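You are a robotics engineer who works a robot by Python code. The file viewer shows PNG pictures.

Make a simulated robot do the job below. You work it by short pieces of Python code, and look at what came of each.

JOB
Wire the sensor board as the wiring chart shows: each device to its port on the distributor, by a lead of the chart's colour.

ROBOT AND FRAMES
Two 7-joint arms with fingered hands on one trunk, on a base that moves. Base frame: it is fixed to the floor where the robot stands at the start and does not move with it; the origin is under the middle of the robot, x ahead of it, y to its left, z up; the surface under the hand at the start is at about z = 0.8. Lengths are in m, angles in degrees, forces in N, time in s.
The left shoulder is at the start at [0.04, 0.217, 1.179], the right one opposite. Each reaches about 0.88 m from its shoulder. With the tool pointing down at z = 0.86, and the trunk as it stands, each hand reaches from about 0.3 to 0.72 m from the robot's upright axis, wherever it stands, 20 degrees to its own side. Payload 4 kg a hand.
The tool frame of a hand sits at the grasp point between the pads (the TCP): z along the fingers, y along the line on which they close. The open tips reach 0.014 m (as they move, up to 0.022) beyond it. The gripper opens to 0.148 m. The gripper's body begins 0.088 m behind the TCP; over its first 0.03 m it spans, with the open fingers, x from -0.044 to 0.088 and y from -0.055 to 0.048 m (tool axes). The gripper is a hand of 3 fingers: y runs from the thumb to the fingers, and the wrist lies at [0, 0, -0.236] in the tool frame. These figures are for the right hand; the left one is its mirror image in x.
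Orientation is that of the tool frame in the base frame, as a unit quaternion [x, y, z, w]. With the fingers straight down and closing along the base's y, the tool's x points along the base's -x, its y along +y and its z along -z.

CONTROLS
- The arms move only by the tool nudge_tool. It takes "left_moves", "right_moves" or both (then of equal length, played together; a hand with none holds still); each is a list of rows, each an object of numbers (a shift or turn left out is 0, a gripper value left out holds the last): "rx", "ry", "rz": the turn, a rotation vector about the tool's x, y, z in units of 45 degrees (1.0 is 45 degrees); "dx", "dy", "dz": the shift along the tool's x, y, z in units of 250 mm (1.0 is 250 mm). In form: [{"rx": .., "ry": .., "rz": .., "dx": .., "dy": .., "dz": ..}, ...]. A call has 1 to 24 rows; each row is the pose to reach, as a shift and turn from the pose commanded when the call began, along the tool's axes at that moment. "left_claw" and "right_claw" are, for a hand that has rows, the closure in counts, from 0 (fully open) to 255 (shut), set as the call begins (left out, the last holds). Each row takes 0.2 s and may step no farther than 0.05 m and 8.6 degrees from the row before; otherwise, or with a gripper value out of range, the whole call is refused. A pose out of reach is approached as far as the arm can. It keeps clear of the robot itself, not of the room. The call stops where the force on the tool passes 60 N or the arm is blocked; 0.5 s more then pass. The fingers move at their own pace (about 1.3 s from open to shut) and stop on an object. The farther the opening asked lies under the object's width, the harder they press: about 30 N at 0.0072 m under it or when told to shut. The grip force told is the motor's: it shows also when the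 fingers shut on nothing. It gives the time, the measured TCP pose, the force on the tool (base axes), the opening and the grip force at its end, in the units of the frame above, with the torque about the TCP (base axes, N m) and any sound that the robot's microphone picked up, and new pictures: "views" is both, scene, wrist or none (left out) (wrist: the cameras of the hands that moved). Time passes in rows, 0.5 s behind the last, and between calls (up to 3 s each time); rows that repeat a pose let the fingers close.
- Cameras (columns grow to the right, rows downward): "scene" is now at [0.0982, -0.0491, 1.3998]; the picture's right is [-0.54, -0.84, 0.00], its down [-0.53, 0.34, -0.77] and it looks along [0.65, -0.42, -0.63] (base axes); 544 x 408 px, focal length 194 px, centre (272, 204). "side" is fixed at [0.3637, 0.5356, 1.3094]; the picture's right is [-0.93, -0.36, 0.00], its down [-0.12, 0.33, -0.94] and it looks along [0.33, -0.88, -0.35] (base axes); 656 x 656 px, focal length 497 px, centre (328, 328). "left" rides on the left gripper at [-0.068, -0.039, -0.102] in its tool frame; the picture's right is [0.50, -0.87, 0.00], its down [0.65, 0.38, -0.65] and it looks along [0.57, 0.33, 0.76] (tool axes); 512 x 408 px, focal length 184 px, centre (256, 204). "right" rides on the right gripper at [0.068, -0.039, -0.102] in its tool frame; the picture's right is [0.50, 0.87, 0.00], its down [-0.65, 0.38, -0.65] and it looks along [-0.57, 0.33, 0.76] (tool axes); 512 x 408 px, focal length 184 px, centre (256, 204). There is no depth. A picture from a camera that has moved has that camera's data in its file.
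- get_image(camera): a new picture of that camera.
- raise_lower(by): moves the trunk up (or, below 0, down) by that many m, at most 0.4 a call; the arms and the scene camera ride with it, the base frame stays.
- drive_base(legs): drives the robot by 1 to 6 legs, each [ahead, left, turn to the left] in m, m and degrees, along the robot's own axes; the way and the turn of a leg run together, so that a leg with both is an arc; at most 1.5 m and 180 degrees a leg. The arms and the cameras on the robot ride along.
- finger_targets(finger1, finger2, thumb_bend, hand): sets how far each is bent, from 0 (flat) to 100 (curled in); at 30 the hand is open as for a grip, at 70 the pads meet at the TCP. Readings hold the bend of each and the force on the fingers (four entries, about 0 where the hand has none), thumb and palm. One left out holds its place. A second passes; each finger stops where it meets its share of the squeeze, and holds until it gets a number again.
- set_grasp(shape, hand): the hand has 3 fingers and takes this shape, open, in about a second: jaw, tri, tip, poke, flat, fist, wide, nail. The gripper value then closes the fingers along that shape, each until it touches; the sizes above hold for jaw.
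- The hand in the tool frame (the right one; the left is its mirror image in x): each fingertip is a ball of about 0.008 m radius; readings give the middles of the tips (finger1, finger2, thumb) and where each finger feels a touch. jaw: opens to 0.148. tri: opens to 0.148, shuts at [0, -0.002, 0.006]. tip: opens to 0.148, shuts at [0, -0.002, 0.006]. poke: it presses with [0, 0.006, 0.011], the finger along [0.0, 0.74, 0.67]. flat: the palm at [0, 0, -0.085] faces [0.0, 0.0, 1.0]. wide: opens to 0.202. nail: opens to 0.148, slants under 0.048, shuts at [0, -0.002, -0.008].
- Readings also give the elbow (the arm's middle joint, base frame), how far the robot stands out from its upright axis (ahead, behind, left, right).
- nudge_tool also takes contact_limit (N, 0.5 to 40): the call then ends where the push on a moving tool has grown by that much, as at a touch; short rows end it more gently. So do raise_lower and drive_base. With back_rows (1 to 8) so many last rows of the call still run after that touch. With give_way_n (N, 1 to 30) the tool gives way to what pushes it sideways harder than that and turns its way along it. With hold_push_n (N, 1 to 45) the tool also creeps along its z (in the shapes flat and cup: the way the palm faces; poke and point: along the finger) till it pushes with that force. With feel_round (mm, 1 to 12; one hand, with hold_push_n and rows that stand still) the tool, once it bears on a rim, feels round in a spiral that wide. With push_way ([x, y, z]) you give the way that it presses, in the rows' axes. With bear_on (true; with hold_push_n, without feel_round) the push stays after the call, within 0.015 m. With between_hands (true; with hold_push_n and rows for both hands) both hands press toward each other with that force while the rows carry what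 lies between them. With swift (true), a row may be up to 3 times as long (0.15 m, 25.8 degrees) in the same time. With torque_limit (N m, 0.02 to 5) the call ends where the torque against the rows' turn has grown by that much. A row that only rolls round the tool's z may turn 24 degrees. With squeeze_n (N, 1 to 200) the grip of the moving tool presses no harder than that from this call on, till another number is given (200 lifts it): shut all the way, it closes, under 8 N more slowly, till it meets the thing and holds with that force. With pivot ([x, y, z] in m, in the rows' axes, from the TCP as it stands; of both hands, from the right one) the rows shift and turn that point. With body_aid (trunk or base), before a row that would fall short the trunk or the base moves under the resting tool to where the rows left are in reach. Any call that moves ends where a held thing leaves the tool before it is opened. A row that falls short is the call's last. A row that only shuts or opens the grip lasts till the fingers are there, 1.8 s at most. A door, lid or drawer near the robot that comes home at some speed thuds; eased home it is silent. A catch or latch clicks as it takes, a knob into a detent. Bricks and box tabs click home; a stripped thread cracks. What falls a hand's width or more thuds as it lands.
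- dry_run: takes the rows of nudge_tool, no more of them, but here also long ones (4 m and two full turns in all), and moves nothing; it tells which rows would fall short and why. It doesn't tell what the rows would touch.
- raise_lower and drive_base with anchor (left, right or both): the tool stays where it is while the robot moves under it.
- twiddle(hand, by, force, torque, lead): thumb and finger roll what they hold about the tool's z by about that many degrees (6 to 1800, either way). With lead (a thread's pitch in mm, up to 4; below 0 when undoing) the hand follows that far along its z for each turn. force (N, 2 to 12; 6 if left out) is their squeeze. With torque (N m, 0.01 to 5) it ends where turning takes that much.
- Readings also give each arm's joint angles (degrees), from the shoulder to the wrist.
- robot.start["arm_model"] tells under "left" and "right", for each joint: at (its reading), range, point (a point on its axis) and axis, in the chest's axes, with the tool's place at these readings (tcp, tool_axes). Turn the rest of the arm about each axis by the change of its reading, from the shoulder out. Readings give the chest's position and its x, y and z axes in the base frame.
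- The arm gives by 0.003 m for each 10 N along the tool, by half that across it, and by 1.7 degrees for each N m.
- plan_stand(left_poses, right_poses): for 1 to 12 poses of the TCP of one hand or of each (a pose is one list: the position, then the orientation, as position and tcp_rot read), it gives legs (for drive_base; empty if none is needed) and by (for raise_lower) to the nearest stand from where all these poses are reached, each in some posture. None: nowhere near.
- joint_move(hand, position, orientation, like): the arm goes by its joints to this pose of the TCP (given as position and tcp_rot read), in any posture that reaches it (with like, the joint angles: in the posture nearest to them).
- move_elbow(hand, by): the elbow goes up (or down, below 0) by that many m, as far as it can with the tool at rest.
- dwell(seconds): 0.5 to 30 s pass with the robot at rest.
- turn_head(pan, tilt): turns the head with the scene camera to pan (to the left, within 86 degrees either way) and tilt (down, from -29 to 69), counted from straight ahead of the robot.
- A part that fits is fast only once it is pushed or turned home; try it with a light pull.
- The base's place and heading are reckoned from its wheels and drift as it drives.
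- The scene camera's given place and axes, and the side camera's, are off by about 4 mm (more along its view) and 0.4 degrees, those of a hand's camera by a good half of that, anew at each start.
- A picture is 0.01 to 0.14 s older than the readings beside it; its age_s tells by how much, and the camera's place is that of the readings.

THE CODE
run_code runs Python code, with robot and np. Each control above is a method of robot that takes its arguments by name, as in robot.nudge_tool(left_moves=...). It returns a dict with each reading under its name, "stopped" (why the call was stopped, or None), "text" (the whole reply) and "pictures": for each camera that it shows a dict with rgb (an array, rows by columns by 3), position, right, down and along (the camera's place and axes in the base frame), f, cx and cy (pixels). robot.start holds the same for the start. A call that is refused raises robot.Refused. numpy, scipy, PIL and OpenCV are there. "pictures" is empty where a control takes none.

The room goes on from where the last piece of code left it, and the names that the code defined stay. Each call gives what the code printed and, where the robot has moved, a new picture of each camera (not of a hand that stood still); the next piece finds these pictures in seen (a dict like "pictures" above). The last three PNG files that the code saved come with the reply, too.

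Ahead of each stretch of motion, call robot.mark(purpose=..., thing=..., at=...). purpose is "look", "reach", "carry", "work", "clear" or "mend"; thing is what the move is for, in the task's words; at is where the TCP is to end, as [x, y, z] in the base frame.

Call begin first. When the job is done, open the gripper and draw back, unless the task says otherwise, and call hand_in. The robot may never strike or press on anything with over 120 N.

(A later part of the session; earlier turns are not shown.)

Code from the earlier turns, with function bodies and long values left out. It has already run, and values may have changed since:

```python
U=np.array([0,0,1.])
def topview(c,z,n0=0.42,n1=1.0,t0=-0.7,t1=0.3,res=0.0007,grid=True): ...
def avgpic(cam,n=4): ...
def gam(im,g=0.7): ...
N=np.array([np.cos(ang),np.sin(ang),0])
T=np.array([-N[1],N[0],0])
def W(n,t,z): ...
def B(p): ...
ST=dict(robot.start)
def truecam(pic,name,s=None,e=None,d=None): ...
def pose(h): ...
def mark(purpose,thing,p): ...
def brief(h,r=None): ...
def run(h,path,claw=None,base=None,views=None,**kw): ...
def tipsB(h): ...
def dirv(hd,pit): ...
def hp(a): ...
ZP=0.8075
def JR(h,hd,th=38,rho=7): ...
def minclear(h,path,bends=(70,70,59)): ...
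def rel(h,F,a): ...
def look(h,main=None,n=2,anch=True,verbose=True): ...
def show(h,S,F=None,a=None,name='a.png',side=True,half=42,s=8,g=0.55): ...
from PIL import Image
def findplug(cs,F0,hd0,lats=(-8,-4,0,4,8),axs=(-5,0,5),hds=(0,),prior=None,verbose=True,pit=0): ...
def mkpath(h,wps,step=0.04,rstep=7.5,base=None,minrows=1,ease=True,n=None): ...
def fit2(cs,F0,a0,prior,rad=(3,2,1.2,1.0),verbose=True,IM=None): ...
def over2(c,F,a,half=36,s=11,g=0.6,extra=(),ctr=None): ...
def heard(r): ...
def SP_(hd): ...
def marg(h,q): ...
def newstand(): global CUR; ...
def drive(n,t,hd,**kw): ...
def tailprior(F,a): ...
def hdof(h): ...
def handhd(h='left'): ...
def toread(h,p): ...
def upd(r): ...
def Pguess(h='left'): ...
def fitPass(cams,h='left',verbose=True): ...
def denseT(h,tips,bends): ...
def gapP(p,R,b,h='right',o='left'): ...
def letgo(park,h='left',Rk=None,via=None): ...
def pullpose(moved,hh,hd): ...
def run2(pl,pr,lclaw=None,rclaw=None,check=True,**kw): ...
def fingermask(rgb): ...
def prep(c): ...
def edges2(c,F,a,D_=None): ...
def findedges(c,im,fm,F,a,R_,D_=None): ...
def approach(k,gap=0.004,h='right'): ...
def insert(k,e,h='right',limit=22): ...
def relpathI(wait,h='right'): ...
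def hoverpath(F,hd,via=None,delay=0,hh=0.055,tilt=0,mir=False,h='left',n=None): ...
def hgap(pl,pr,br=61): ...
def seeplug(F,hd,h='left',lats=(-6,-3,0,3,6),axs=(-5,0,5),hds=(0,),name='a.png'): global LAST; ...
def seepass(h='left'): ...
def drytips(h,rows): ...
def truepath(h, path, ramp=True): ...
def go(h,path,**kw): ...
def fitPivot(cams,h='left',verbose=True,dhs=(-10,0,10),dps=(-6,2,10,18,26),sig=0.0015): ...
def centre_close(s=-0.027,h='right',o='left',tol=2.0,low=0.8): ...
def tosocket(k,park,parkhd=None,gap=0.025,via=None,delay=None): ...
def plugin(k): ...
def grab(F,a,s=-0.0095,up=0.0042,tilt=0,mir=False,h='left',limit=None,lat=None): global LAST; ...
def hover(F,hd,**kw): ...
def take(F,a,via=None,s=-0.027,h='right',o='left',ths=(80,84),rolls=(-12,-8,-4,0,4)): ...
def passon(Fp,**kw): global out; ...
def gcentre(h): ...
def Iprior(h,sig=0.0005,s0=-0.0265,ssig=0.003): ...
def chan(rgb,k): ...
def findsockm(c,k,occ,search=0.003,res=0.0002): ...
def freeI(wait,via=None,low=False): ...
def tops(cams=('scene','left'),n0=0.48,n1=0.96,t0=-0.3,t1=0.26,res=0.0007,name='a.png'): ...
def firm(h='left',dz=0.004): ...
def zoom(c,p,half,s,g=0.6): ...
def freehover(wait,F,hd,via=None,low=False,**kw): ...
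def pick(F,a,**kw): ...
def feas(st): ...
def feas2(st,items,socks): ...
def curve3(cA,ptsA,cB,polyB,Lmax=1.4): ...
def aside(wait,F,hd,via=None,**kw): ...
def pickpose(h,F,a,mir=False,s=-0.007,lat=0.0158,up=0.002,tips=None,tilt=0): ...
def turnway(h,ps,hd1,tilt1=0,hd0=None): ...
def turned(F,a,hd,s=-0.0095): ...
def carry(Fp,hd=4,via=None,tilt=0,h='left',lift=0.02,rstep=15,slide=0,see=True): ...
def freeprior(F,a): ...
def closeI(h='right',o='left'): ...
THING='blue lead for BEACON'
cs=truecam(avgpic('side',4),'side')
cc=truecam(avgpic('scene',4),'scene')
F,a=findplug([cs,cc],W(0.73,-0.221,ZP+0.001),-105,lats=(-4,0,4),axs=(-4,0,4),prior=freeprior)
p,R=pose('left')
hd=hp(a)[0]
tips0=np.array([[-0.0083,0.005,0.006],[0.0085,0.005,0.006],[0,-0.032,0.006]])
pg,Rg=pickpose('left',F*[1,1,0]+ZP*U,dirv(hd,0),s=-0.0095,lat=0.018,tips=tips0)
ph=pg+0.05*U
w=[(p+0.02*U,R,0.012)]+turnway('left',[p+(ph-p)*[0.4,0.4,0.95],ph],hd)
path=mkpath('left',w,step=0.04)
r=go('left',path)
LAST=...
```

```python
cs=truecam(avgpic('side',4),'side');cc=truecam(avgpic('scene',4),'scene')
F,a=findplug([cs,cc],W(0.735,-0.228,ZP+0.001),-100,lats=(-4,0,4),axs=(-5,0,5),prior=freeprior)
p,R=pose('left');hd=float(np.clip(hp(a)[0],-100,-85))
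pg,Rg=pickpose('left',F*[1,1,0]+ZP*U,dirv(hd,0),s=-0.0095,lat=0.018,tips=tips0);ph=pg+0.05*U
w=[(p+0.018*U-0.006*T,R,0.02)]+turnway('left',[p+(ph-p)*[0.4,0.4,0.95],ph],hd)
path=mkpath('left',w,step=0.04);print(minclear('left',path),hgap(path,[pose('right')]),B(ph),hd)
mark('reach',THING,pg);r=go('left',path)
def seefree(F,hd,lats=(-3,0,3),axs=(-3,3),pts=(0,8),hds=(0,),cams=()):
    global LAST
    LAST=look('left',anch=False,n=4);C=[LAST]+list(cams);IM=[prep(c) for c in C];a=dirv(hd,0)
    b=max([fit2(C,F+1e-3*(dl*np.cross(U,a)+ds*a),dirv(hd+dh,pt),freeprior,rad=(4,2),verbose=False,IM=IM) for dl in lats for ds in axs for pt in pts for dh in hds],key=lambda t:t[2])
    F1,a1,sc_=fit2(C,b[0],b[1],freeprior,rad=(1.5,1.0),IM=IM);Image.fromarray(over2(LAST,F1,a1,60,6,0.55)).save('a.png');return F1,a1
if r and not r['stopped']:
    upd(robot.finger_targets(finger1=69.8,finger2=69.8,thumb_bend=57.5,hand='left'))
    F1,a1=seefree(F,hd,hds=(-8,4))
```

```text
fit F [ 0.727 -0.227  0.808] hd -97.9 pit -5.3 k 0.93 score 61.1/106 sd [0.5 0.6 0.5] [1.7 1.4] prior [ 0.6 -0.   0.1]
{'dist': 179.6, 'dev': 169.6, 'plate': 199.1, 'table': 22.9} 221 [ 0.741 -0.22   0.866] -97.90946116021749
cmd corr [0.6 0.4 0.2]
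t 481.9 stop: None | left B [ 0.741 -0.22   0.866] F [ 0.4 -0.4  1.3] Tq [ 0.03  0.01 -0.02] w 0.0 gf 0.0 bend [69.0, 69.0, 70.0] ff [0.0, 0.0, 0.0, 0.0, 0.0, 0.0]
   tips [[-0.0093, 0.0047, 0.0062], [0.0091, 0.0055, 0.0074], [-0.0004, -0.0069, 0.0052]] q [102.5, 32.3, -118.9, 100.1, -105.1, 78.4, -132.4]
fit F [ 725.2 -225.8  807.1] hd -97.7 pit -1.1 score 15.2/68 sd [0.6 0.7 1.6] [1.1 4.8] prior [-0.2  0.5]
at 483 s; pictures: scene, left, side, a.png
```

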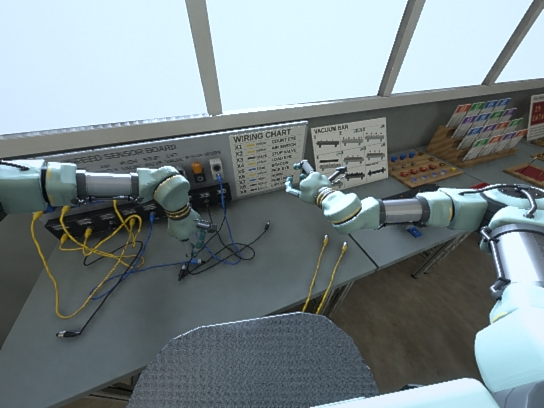

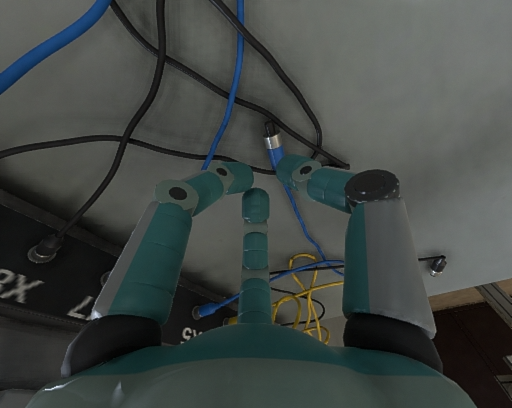

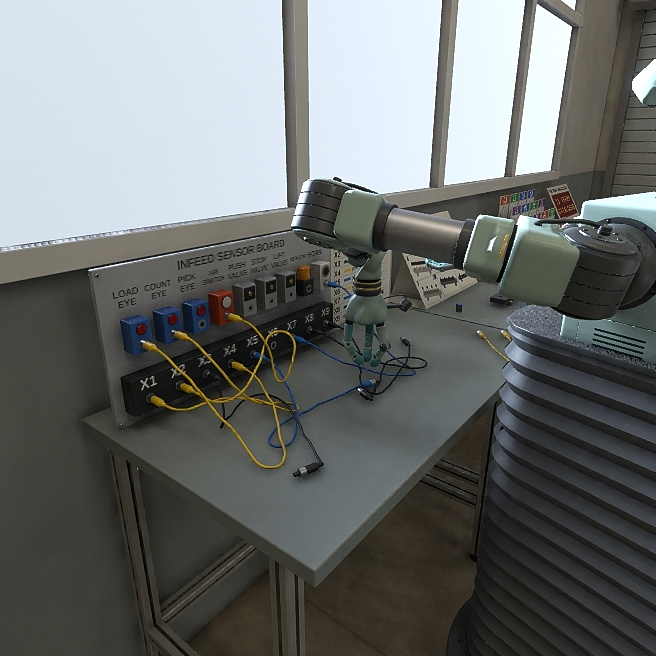

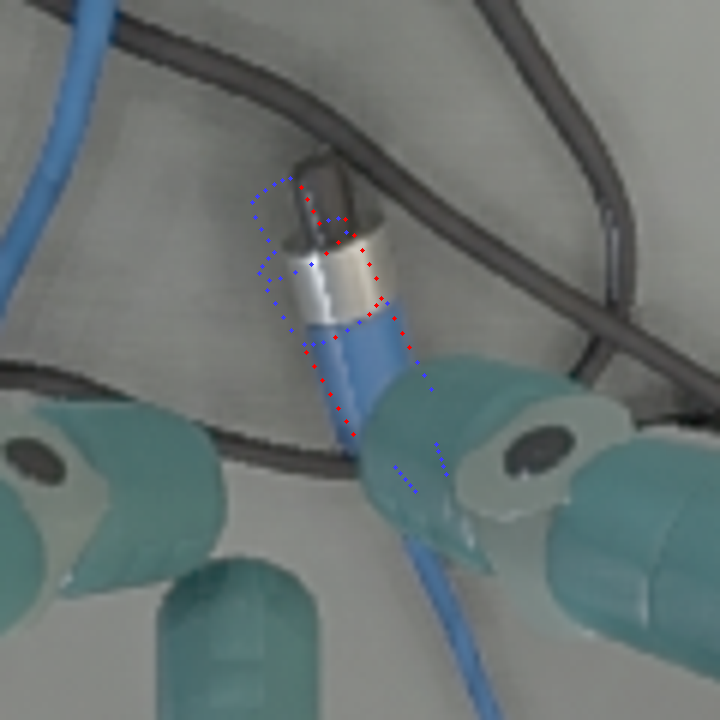

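```python
print(ST['left_fingertips'],ST['left_finger bends'] if 'left_finger bends' in ST else '')
F1,a1=seefree(F,-112,hds=(-6,0,6),lats=(-6,-3,0,3),axs=(-3,0,3),pts=(0,))
Image.fromarray(gam(topview(LAST,0.803,0.66,0.79,-0.30,-0.13,0.0002),0.6)).save('b.png')
```

```text
[[-0.0093, 0.0047, 0.0062], [0.0083, 0.0053, 0.0066], [0.0007, -0.0252, 0.0052]] 
fit F [ 720.  -225.6  806.9] hd -112.6 pit 0.8 score 34.9/68 sd [0.4 0.4 1.2] [0.6 2.5] prior [-0.4  0.7]
at 483 s; pictures: a.png, b.png
```

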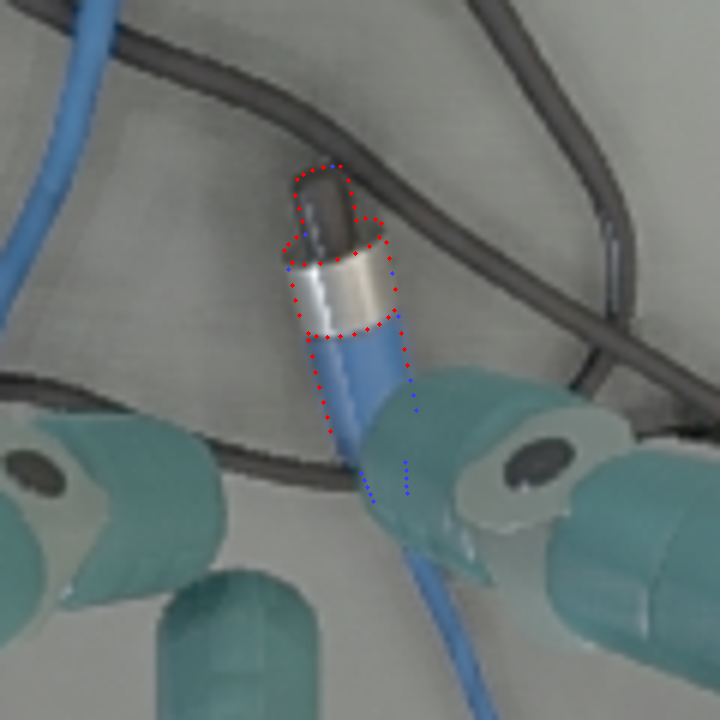

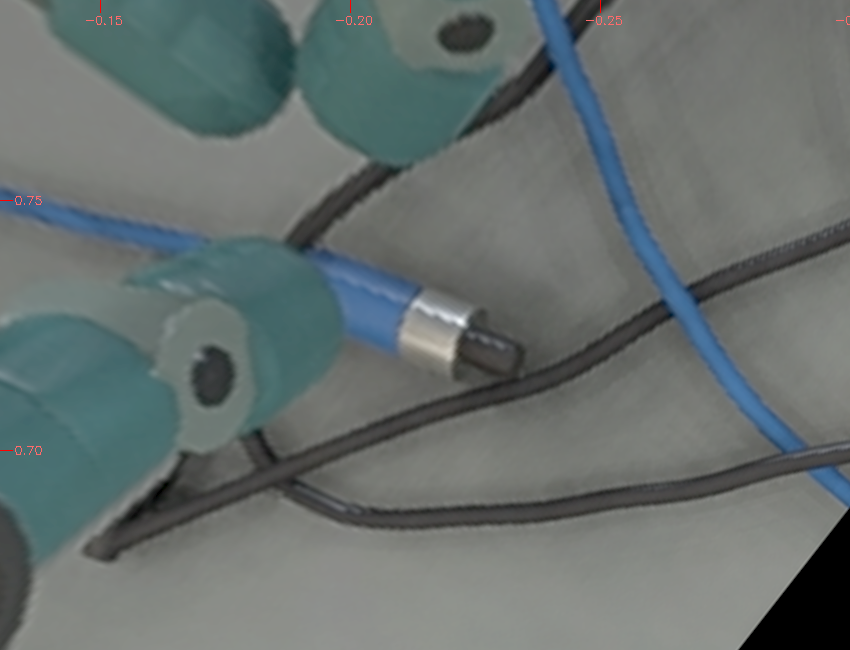

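```python
upd(robot.finger_targets(thumb_bend=55,hand='left'));t=np.array(ST['left_fingertips']);print(t)
span=t[:2,1].mean()-t[2,1]
F1=F1*[1,1,0]+ZP*U;a1=dirv(hp(a1)[0],0)
ok=pick(F1,a1,up=0.0050,lat=min(0.0175,span/2))
```

```text
[[-0.009  0.005  0.006]
 [ 0.008  0.005  0.007]
 [-0.    -0.035  0.006]]
cmd corr [ 0.3 -0.3  0.7]
t 485.7 stop: None | left B [ 0.734 -0.222  0.821] F [0.2 0.4 0.2] Tq [ 0.02 -0.02  0.01] w 0.0261 gf 0.0 bend [69.0, 69.0, 55.0] ff [0.0, 0.0, 0.1, 0.1, 0.1, 0.0]
   tips [[-0.0093, 0.0047, 0.0062], [0.0083, 0.0053, 0.0066], [-0.0001, -0.0352, 0.0064]] q [98.2, 30.7, -121.3, 99.6, -107.9, 73.6, -142.9]
t 487.0 stop: None | left B [ 0.734 -0.222  0.821] F [ 0.3 -0.5  0.9] Tq [-0.    0.07  0.  ] w 0.014 gf 1.9 bend [68.0, 69.0, 65.0] ff [1.5, 0.9, 0.1, 0.0, 1.9, 0.0]
   tips [[-0.0091, 0.0062, 0.006], [0.0083, 0.0053, 0.0066], [0.0001, -0.0205, 0.0078]] q [98.2, 30.6, -121.3, 99.6, -107.7, 73.7, -143.0]
[[-0.0088, 0.0006, 0.009], [0.0081, -0.0018, 0.0084], [0.0002, -0.0156, 0.0117]]
pick False
at 487 s; pictures: scene, left, side, b.png
```

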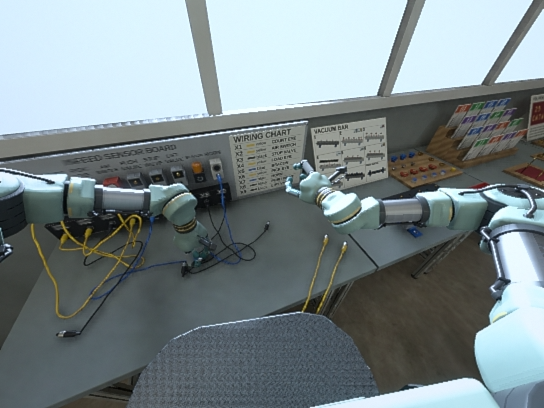

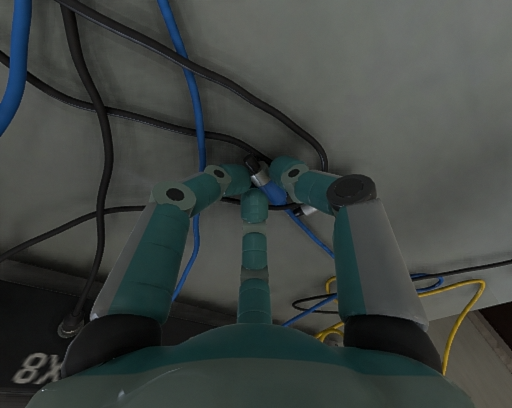

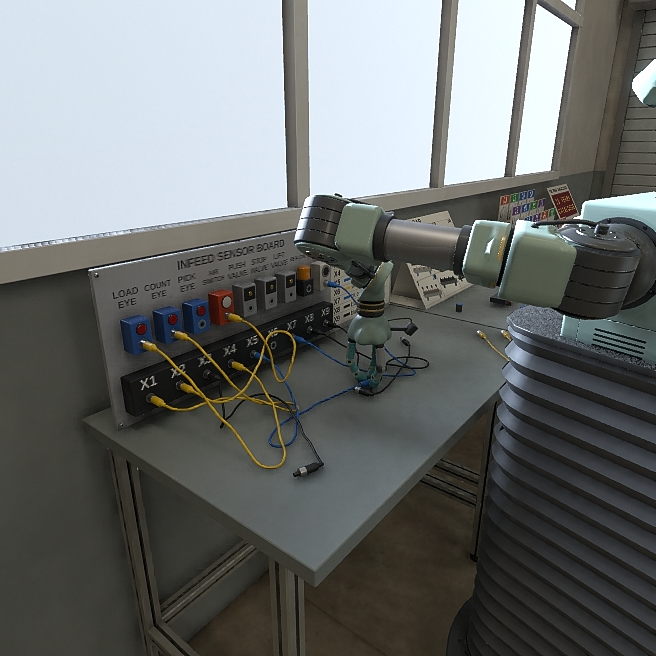

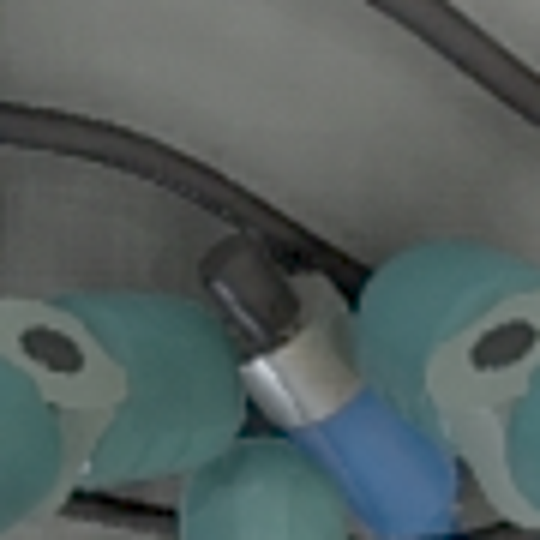

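```python
p,R=pose('left');r=run('left',[(p-0.0016*U,R)])
ff=ST['left_finger forces']
if ff[4]<5.5:upd(robot.finger_targets(thumb_bend=68,hand='left'));brief('left')
print(ST.get('left_touch'))
LAST=look('left',anch=False,n=2);show('left',None,side=False,half=45,s=6,name='b.png')
```

```text
t 487.9 stop: None | left B [ 0.735 -0.222  0.821] F [-0.5 -0.6  3.8] Tq [0.04 0.05 0.  ] w 0.0111 gf 7.2 bend [69.0, 69.0, 66.0] ff [4.4, 2.7, 0.1, 0.0, 6.5, 0.0]
   tips [[-0.0078, 0.0056, 0.0061], [0.0089, 0.0056, 0.0073], [-0.0005, -0.0192, 0.0083]] q [98.3, 30.7, -121.3, 99.6, -107.8, 73.6, -142.9]
[[-0.0089, 0.0008, 0.0091], [0.0073, 0.0004, 0.0098], [0.0003, -0.0139, 0.0108]]
at 488 s; pictures: scene, side, b.png
```

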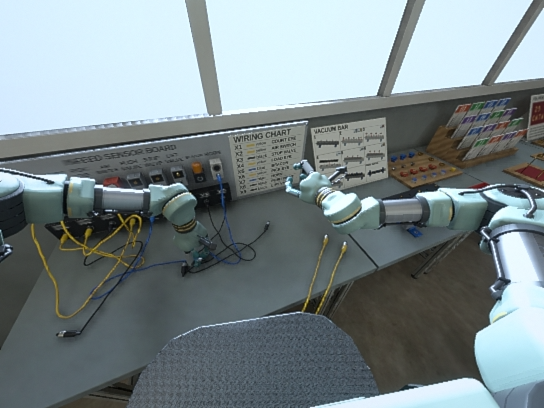

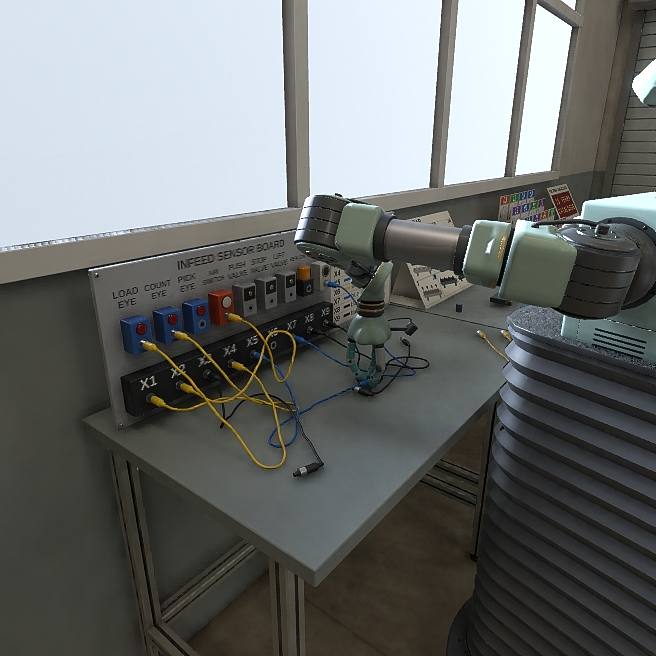

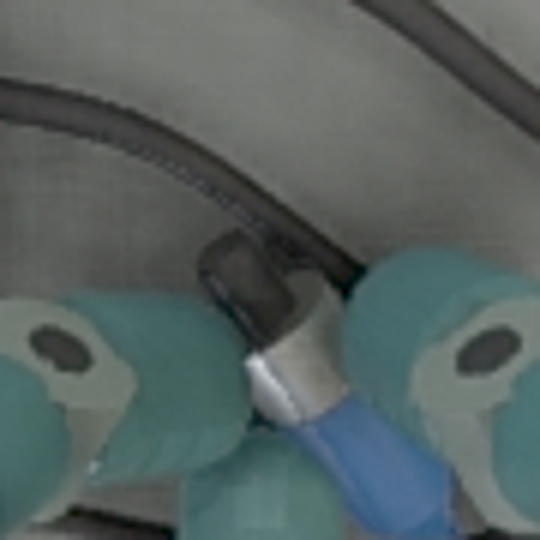

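```python
out=carry(W(0.765,-0.255,0.968),hd=3,lift=0.03,via=[W(0.742,-0.235,0.905),W(0.75,-0.245,0.955)],rstep=12)
```

```text
rows 14 hand gap 185 {'dist': 169.3, 'dev': 117.8, 'plate': 143.9, 'table': 20.0}
cmd corr [ 0.6 -1.5  3.3]
t 490.8 stop: stopped in row 11 (left hand): the held thing left the tool; the commanded pose is now the measured one | left B [ 0.744 -0.239  0.915] F [-0.1 -0.  -0.7] Tq [-0.    0.01  0.  ] w 0.0033 gf 0.1 bend [69.0, 69.0, 68.0] ff [0.1, 0.1, 0.0, 0.0, 0.0, 0.1]
   tips [[-0.0081, 0.0046, 0.0057], [0.0088, 0.0052, 0.0059], [0.0002, -0.0101, 0.0063]] q [105.2, 31.0, -113.6, 98.9, -104.4, 86.3, -92.1]
at 491 s; pictures: scene, left, side
```

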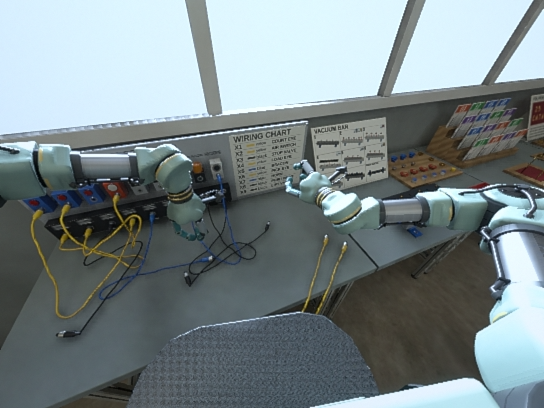

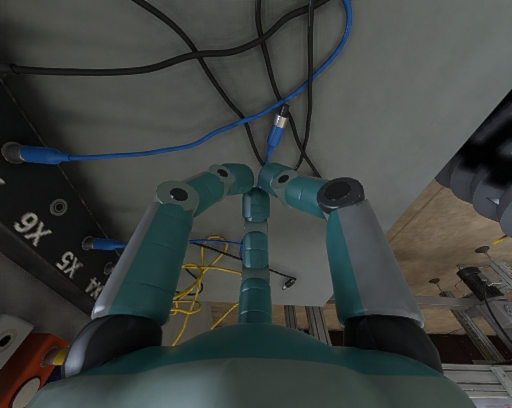

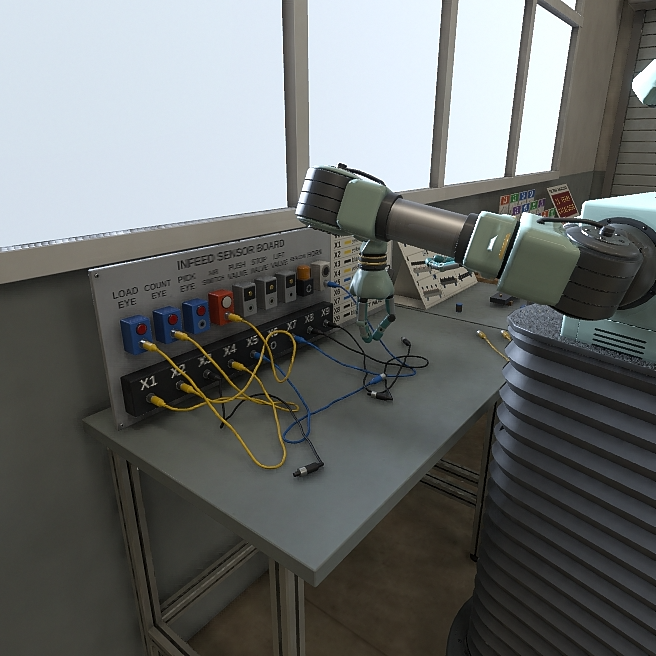

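```python
print(heard(r))
cl=look('left',anch=False,n=5);cs=truecam(avgpic('side',4),'side');cc=truecam(avgpic('scene',4),'scene')
tops(('left','side'),0.62,0.82,-0.36,-0.10,res=0.0004,name='t1.png')
Image.fromarray(np.hstack([zoom(cl,W(0.72,-0.24,0.81),70,5,0.5),zoom(cs,W(0.72,-0.24,0.81),35,10,0.5)])).save('a.png')
```

```text
[]
at 491 s; pictures: t1.png, a.png
```

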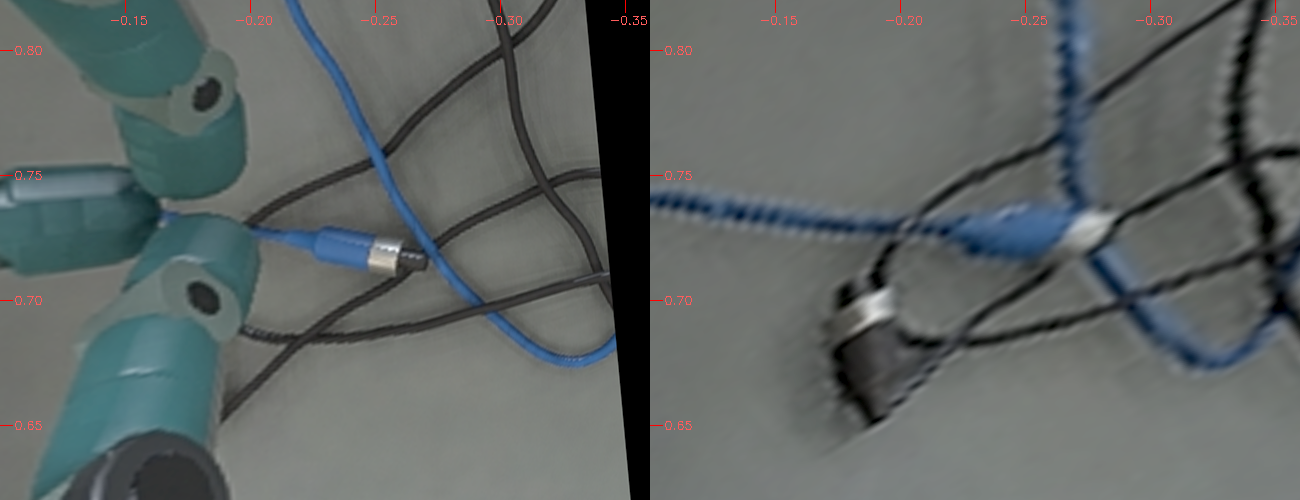

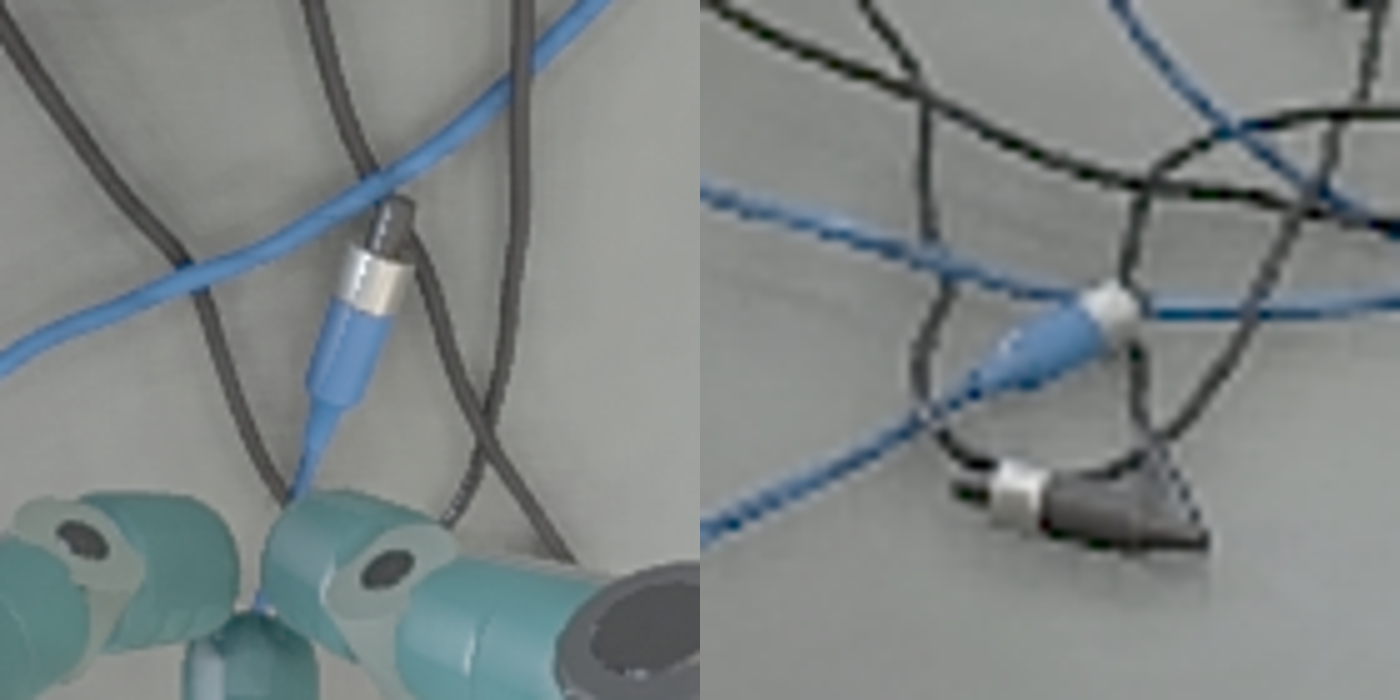

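```python
F1,a1=seefree(W(0.716,-0.26,ZP),-100,hds=(-4,4),cams=[cs]);print(B(F1),hp(a1))
mark('mend',THING,F1)
upd(robot.finger_targets(finger1=69.8,finger2=69.8,thumb_bend=55.5,hand='left'));t=np.array(ST['left_fingertips']);print(t)
span=t[:2,1].mean()-t[2,1];a2=dirv(hp(a1)[0],0);F2=F1*[1,1,0]+ZP*U
pg,Rg=pickpose('left',F2,a2,s=-0.0095,lat=min(0.0175,span/2),up=0.0042);pg=toread('left',pg)
pb=pg-0.02*a2
path=mkpath('left',[(pb+0.035*U,Rg),(pb+0.010*U,Rg,0.015),(pb+0.001*U,Rg,0.008),(pg,Rg,0.008)],step=0.03);print(len(path),minclear('left',path,(69,69,57)))
r=go('left',path,squeeze_n=9)
print('err',(B(pose('left')[0]-pg)*1e3).round(1))
LAST=look('left',anch=False,n=3);Image.fromarray(over2(LAST,F1,a1,60,6,0.55)).save('b.png')
```

```text
fit F [ 717.6 -262.2  810.9] hd -100.8 pit 0.5 score 79.4/130 sd [0.2 0.2 0.4] [0.5 0.9] prior [2.3 0.7]
[ 0.718 -0.262  0.811] (np.float64(-100.84862937956092), np.float64(0.4654833307353232))
[[-0.008  0.005  0.006]
 [ 0.009  0.005  0.006]
 [ 0.    -0.03   0.006]]
13 {'dist': 170.0, 'dev': 161.0, 'plate': 199.9, 'table': 12.3}
cmd corr [ 0.3 -0.3  0.2]
t 495.5 stop: None | left B [ 0.731 -0.255  0.818] F [0.  0.2 0.4] Tq [ 0.01  0.01 -0.04] w 0.0267 gf 0.0 bend [69.0, 69.0, 55.0] ff [0.0, 0.0, 0.1, 0.0, 0.1, 0.0]
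   tips [[-0.0081, 0.0046, 0.0057], [0.0088, 0.0052, 0.0059], [-0.0003, -0.0365, 0.0053]] q [96.3, 26.5, -118.7, 97.0, -108.4, 75.1, -129.8]
err [-1.2  0.6  0.7]
at 496 s; pictures: scene, left, side, a.png, b.png
```

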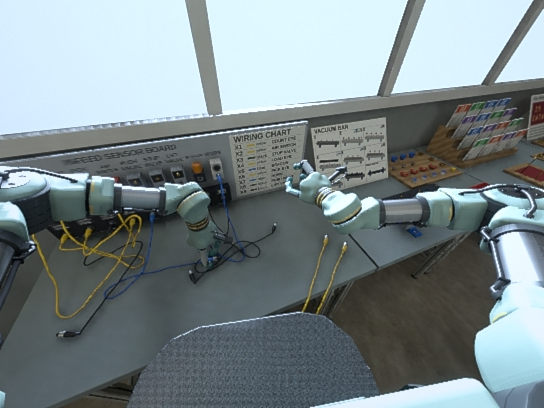

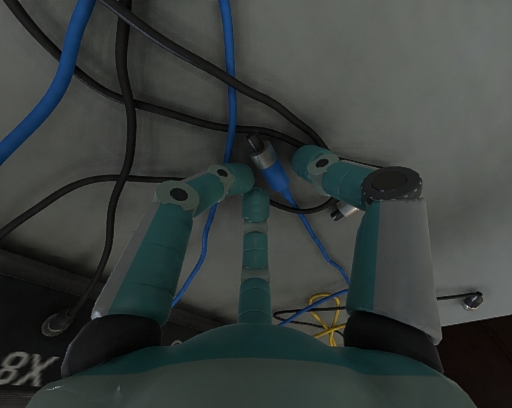

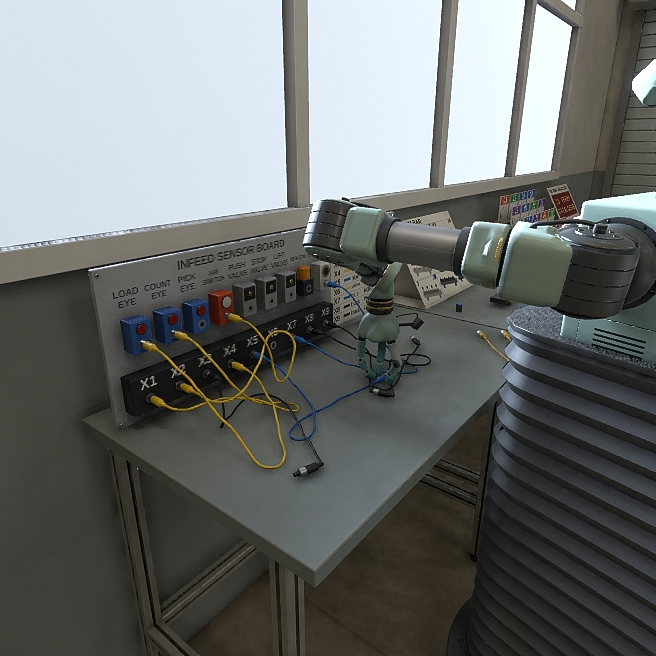

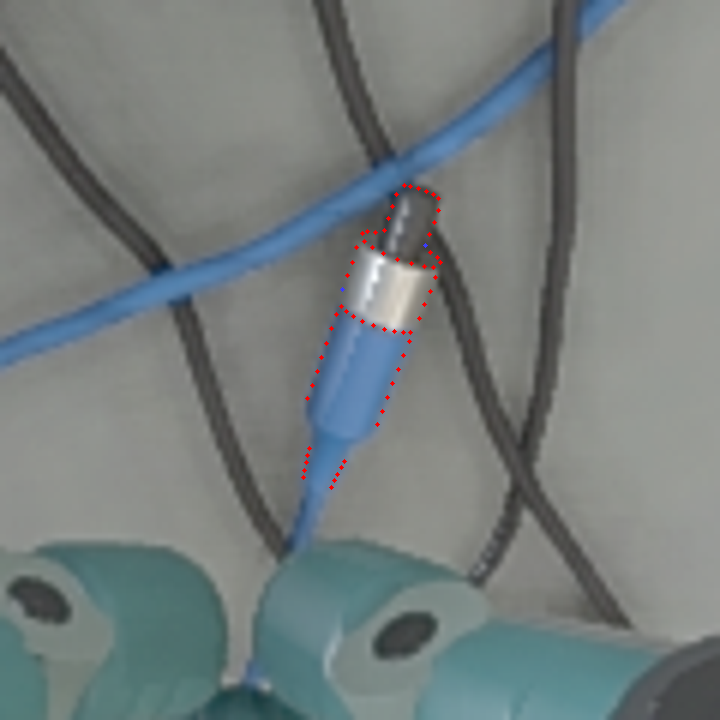

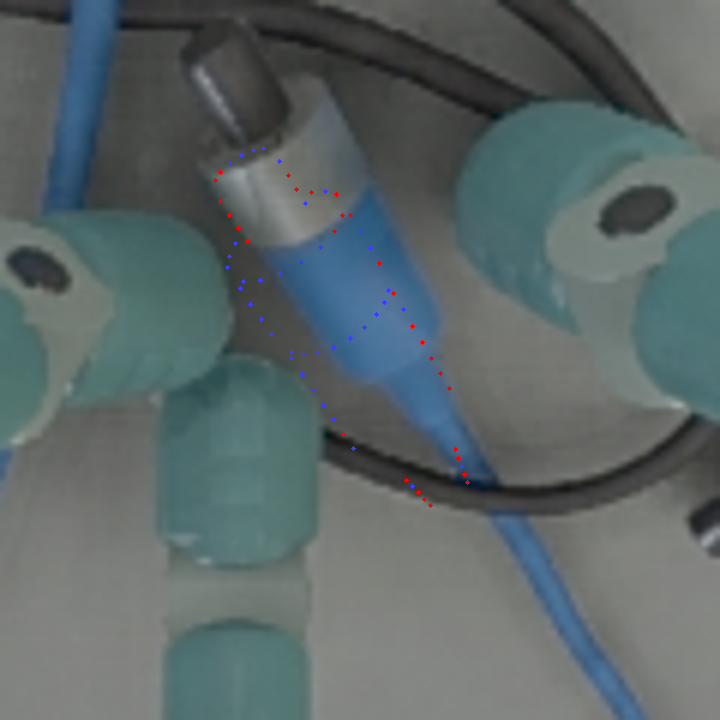

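```python
cs=truecam(avgpic('side',4),'side')
F1,a1=seefree(F1+0.013*a1-0.002*U,-104,hds=(-5,3),axs=(-3,0,3),cams=[cs]);print(B(F1),hp(a1));print(rel('left',F1,a1).round(1))
Image.fromarray(np.hstack([gam(topview(LAST,0.803,0.67,0.78,-0.33,-0.19,0.0002),0.6)])).save('b.png')
```

```text
fit F [ 711.1 -273.9  809.8] hd -101.6 pit -1.5 score 61.1/146 sd [0.3 0.2 0.6] [0.3 1.3] prior [1.6 0.4]
[ 0.711 -0.274  0.81 ] (np.float64(-101.59950114580502), np.float64(-1.5119789518856057))
[[-14.5  20.6   1.6]
 [-31.3  21.1   1. ]
 [-22.  -20.5   1.8]]
at 496 s; pictures: a.png, b.png
```

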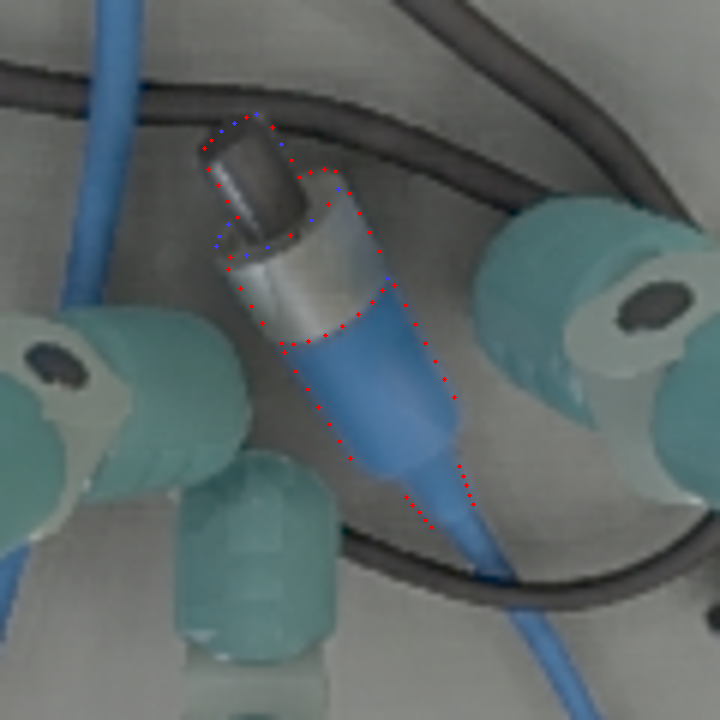

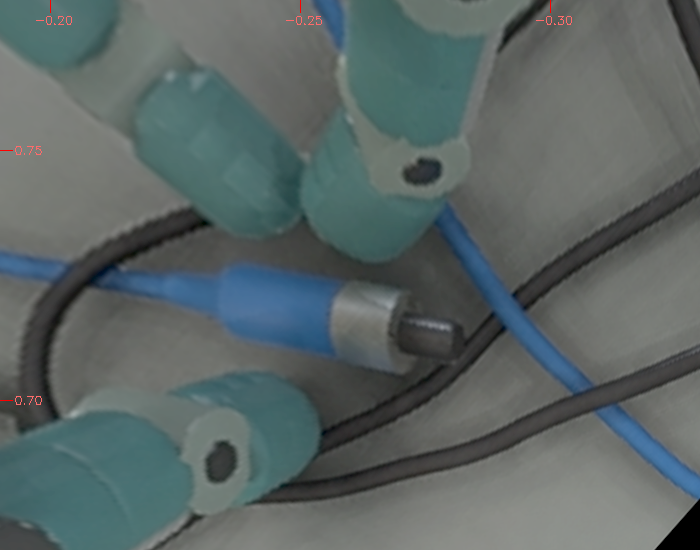

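```python
p,R=pose('left');a2=dirv(hp(a1)[0],0);l=np.cross(U,a2);d=0.0130*a2-0.0028*l
path=[(p+0.004*U+0.1*d,R),(p+0.0055*U+0.55*d,R),(p+0.004*U+d,R),(p+0.0003*U+d,R)]
r=run('left',path,squeeze_n=9)
F1,a1=seefree(F1,hp(a1)[0],axs=(-3,0,3,6),lats=(-2,2),pts=(0,));t=rel('left',F1,a1);print(t.round(1))
if abs(t[:2,0].mean()+9.5)<2.6 and np.linalg.norm(ST['left_force'])<3:
    upd(robot.finger_targets(finger1=69.8,finger2=69.8,thumb_bend=68,hand='left'));brief('left');print(ST.get('left_touch'))
    LAST=look('left',anch=False,n=2);show('left',None,side=False,half=45,s=6,name='b.png')
```

```text
t 496.8 stop: None | left B [ 0.726 -0.267  0.818] F [ 0.2 -0.8  0.8] Tq [0.   0.   0.03] w 0.0268 gf 0.0 bend [69.0, 69.0, 55.0] ff [0.0, 0.1, 0.1, 0.0, 0.1, 0.0]
   tips [[-0.0081, 0.0046, 0.0057], [0.0088, 0.0052, 0.0059], [-0.0003, -0.0365, 0.0053]] q [96.2, 25.0, -118.3, 97.0, -108.6, 75.3, -128.2]
fit F [ 709.8 -274.3  807.8] hd -102.1 pit 0.5 score 46.0/68 sd [0.5 0.4 1. ] [0.4 1.2] prior [0.2 0.7]
[[ -1.1  19.4   4.3]
 [-18.   19.7   4.2]
 [ -8.2 -21.8   4.9]]
t 498.6 stop: None | left B [ 0.725 -0.268  0.819] F [-1.6 -0.1  3.8] Tq [ 0.04  0.08 -0.01] w 0.0157 gf 1.1 bend [69.0, 69.0, 64.0] ff [0.9, 0.2, 0.0, 0.1, 0.7, 0.1]
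   tips [[-0.0084, 0.0053, 0.0052], [0.0088, 0.0052, 0.0059], [0.0004, -0.0237, 0.0085]] q [96.2, 24.9, -118.2, 96.9, -108.2, 75.5, -128.6]
[[-0.0067, -0.0007, 0.0091], None, [0.0011, -0.0156, 0.0096]]
at 499 s; pictures: scene, left, side, a.png, b.png
```

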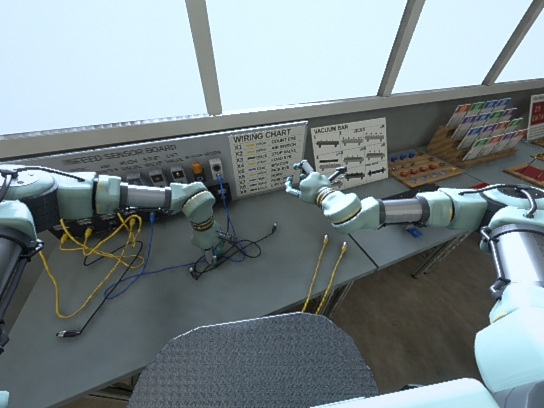

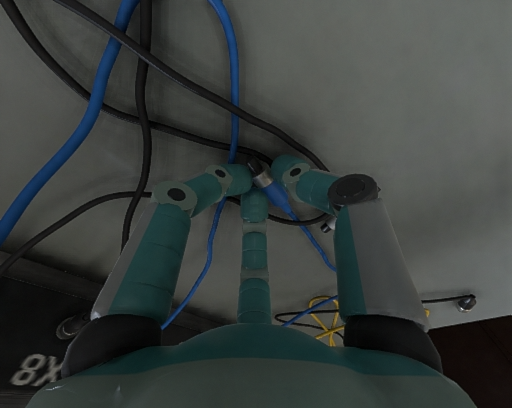

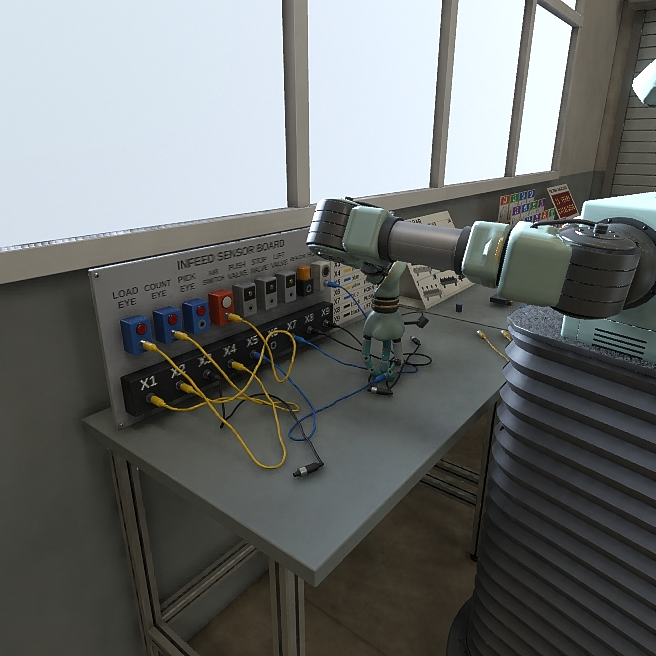

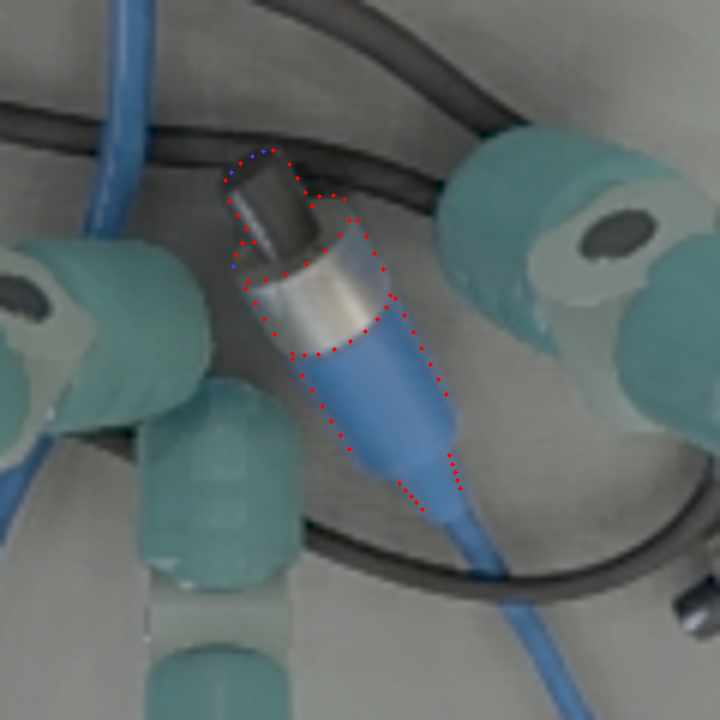

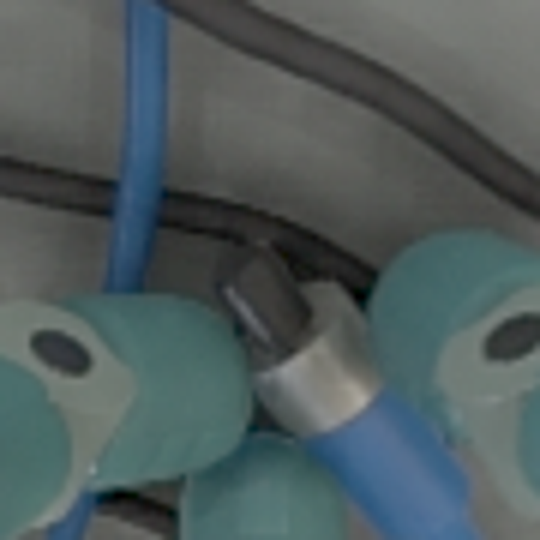

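```python
upd(robot.dwell(seconds=0.5));brief('left');print(ST.get('left_touch'))
LAST=look('left',anch=False,n=2);show('left',None,side=False,half=45,s=6,name='b.png')
```

```text
t 500.1 stop: None | left B [ 0.725 -0.267  0.82 ] F [-1.1 -0.8  3.1] Tq [0.04 0.03 0.  ] w 0.0123 gf 7.2 bend [68.0, 68.0, 66.0] ff [4.1, 3.5, 0.0, 0.1, 7.6, 0.0]
   tips [[-0.0099, 0.006, 0.0057], [0.0085, 0.0064, 0.0055], [0.0005, -0.0189, 0.0077]] q [96.2, 25.0, -118.2, 96.9, -108.4, 75.4, -128.5]
[[-0.0073, 0.0009, 0.0091], [0.0087, 0.0014, 0.0086], [-0.0005, -0.0137, 0.0087]]
at 500 s; pictures: scene, side, b.png
```

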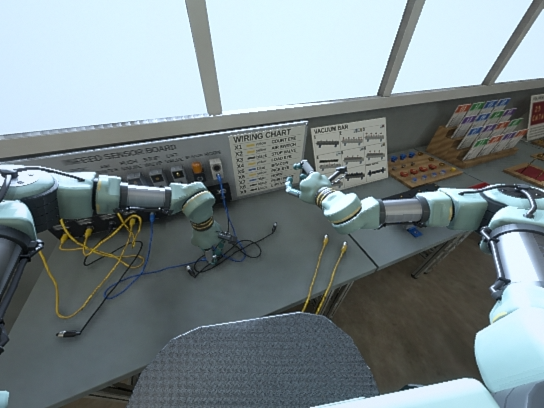

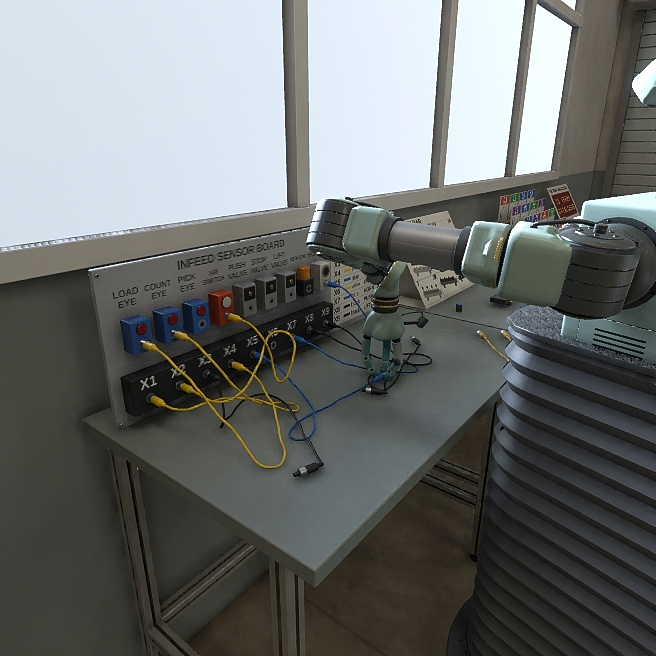

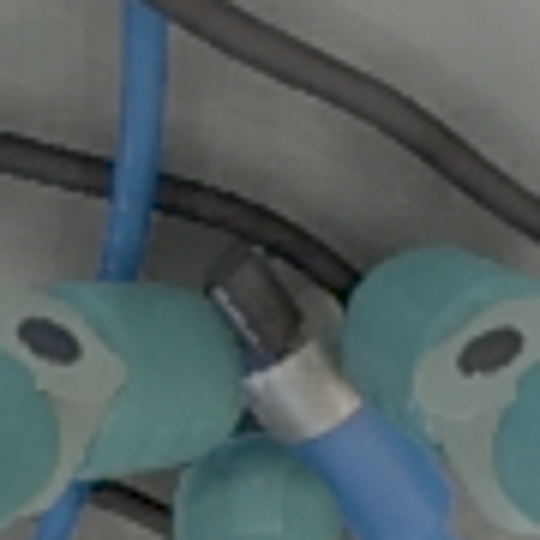

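```python
p,R=pose('left');h0=handhd('left');mark('carry',THING,W(0.757,-0.275,0.977))
w=[(p+0.02*U,R,0.007),(p+0.05*U-0.015*T+0.005*N,JR('left',h0+12,0,0),0.012),(p+0.085*U-0.02*T+0.015*N,JR('left',h0+35,0,0),0.014)]
r=go('left',mkpath('left',w,step=0.015,rstep=7))
print(ST.get('left_touch'))
if r and not r['stopped']:out=seepass()
```

```text
cmd corr [-0.3  0.5  2.8]
t 502.6 stop: None | left B [ 0.741 -0.286  0.907] F [-0.5 -0.6 -0.1] Tq [-0.05 -0.02 -0.01] w 0.0123 gf 6.1 bend [68.0, 68.0, 66.0] ff [3.9, 2.7, 0.0, 0.0, 6.9, 0.1]
   tips [[-0.0097, 0.0062, 0.007], [0.0095, 0.0058, 0.0071], [0.0005, -0.0189, 0.0077]] q [103.3, 23.9, -112.8, 94.1, -103.7, 85.5, -101.0]
[[-0.0075, 0.0003, 0.009], [0.0085, -0.0006, 0.009], [0.0, -0.0137, 0.0089]]
fit F [ 738.9 -297.9  895.1] hd -64.0 pit 4.2 score 26.1/68 sd [0.3 0.7 1.1] [0.5 1.4] prior [-0.4 -0.   0.8 -0.5]
[[1.5, 12.3, 2.3], [-17.6, 12.7, 3.6], [-9.7, -12.3, 2.4]]
at 503 s; pictures: scene, left, side, c.png
```

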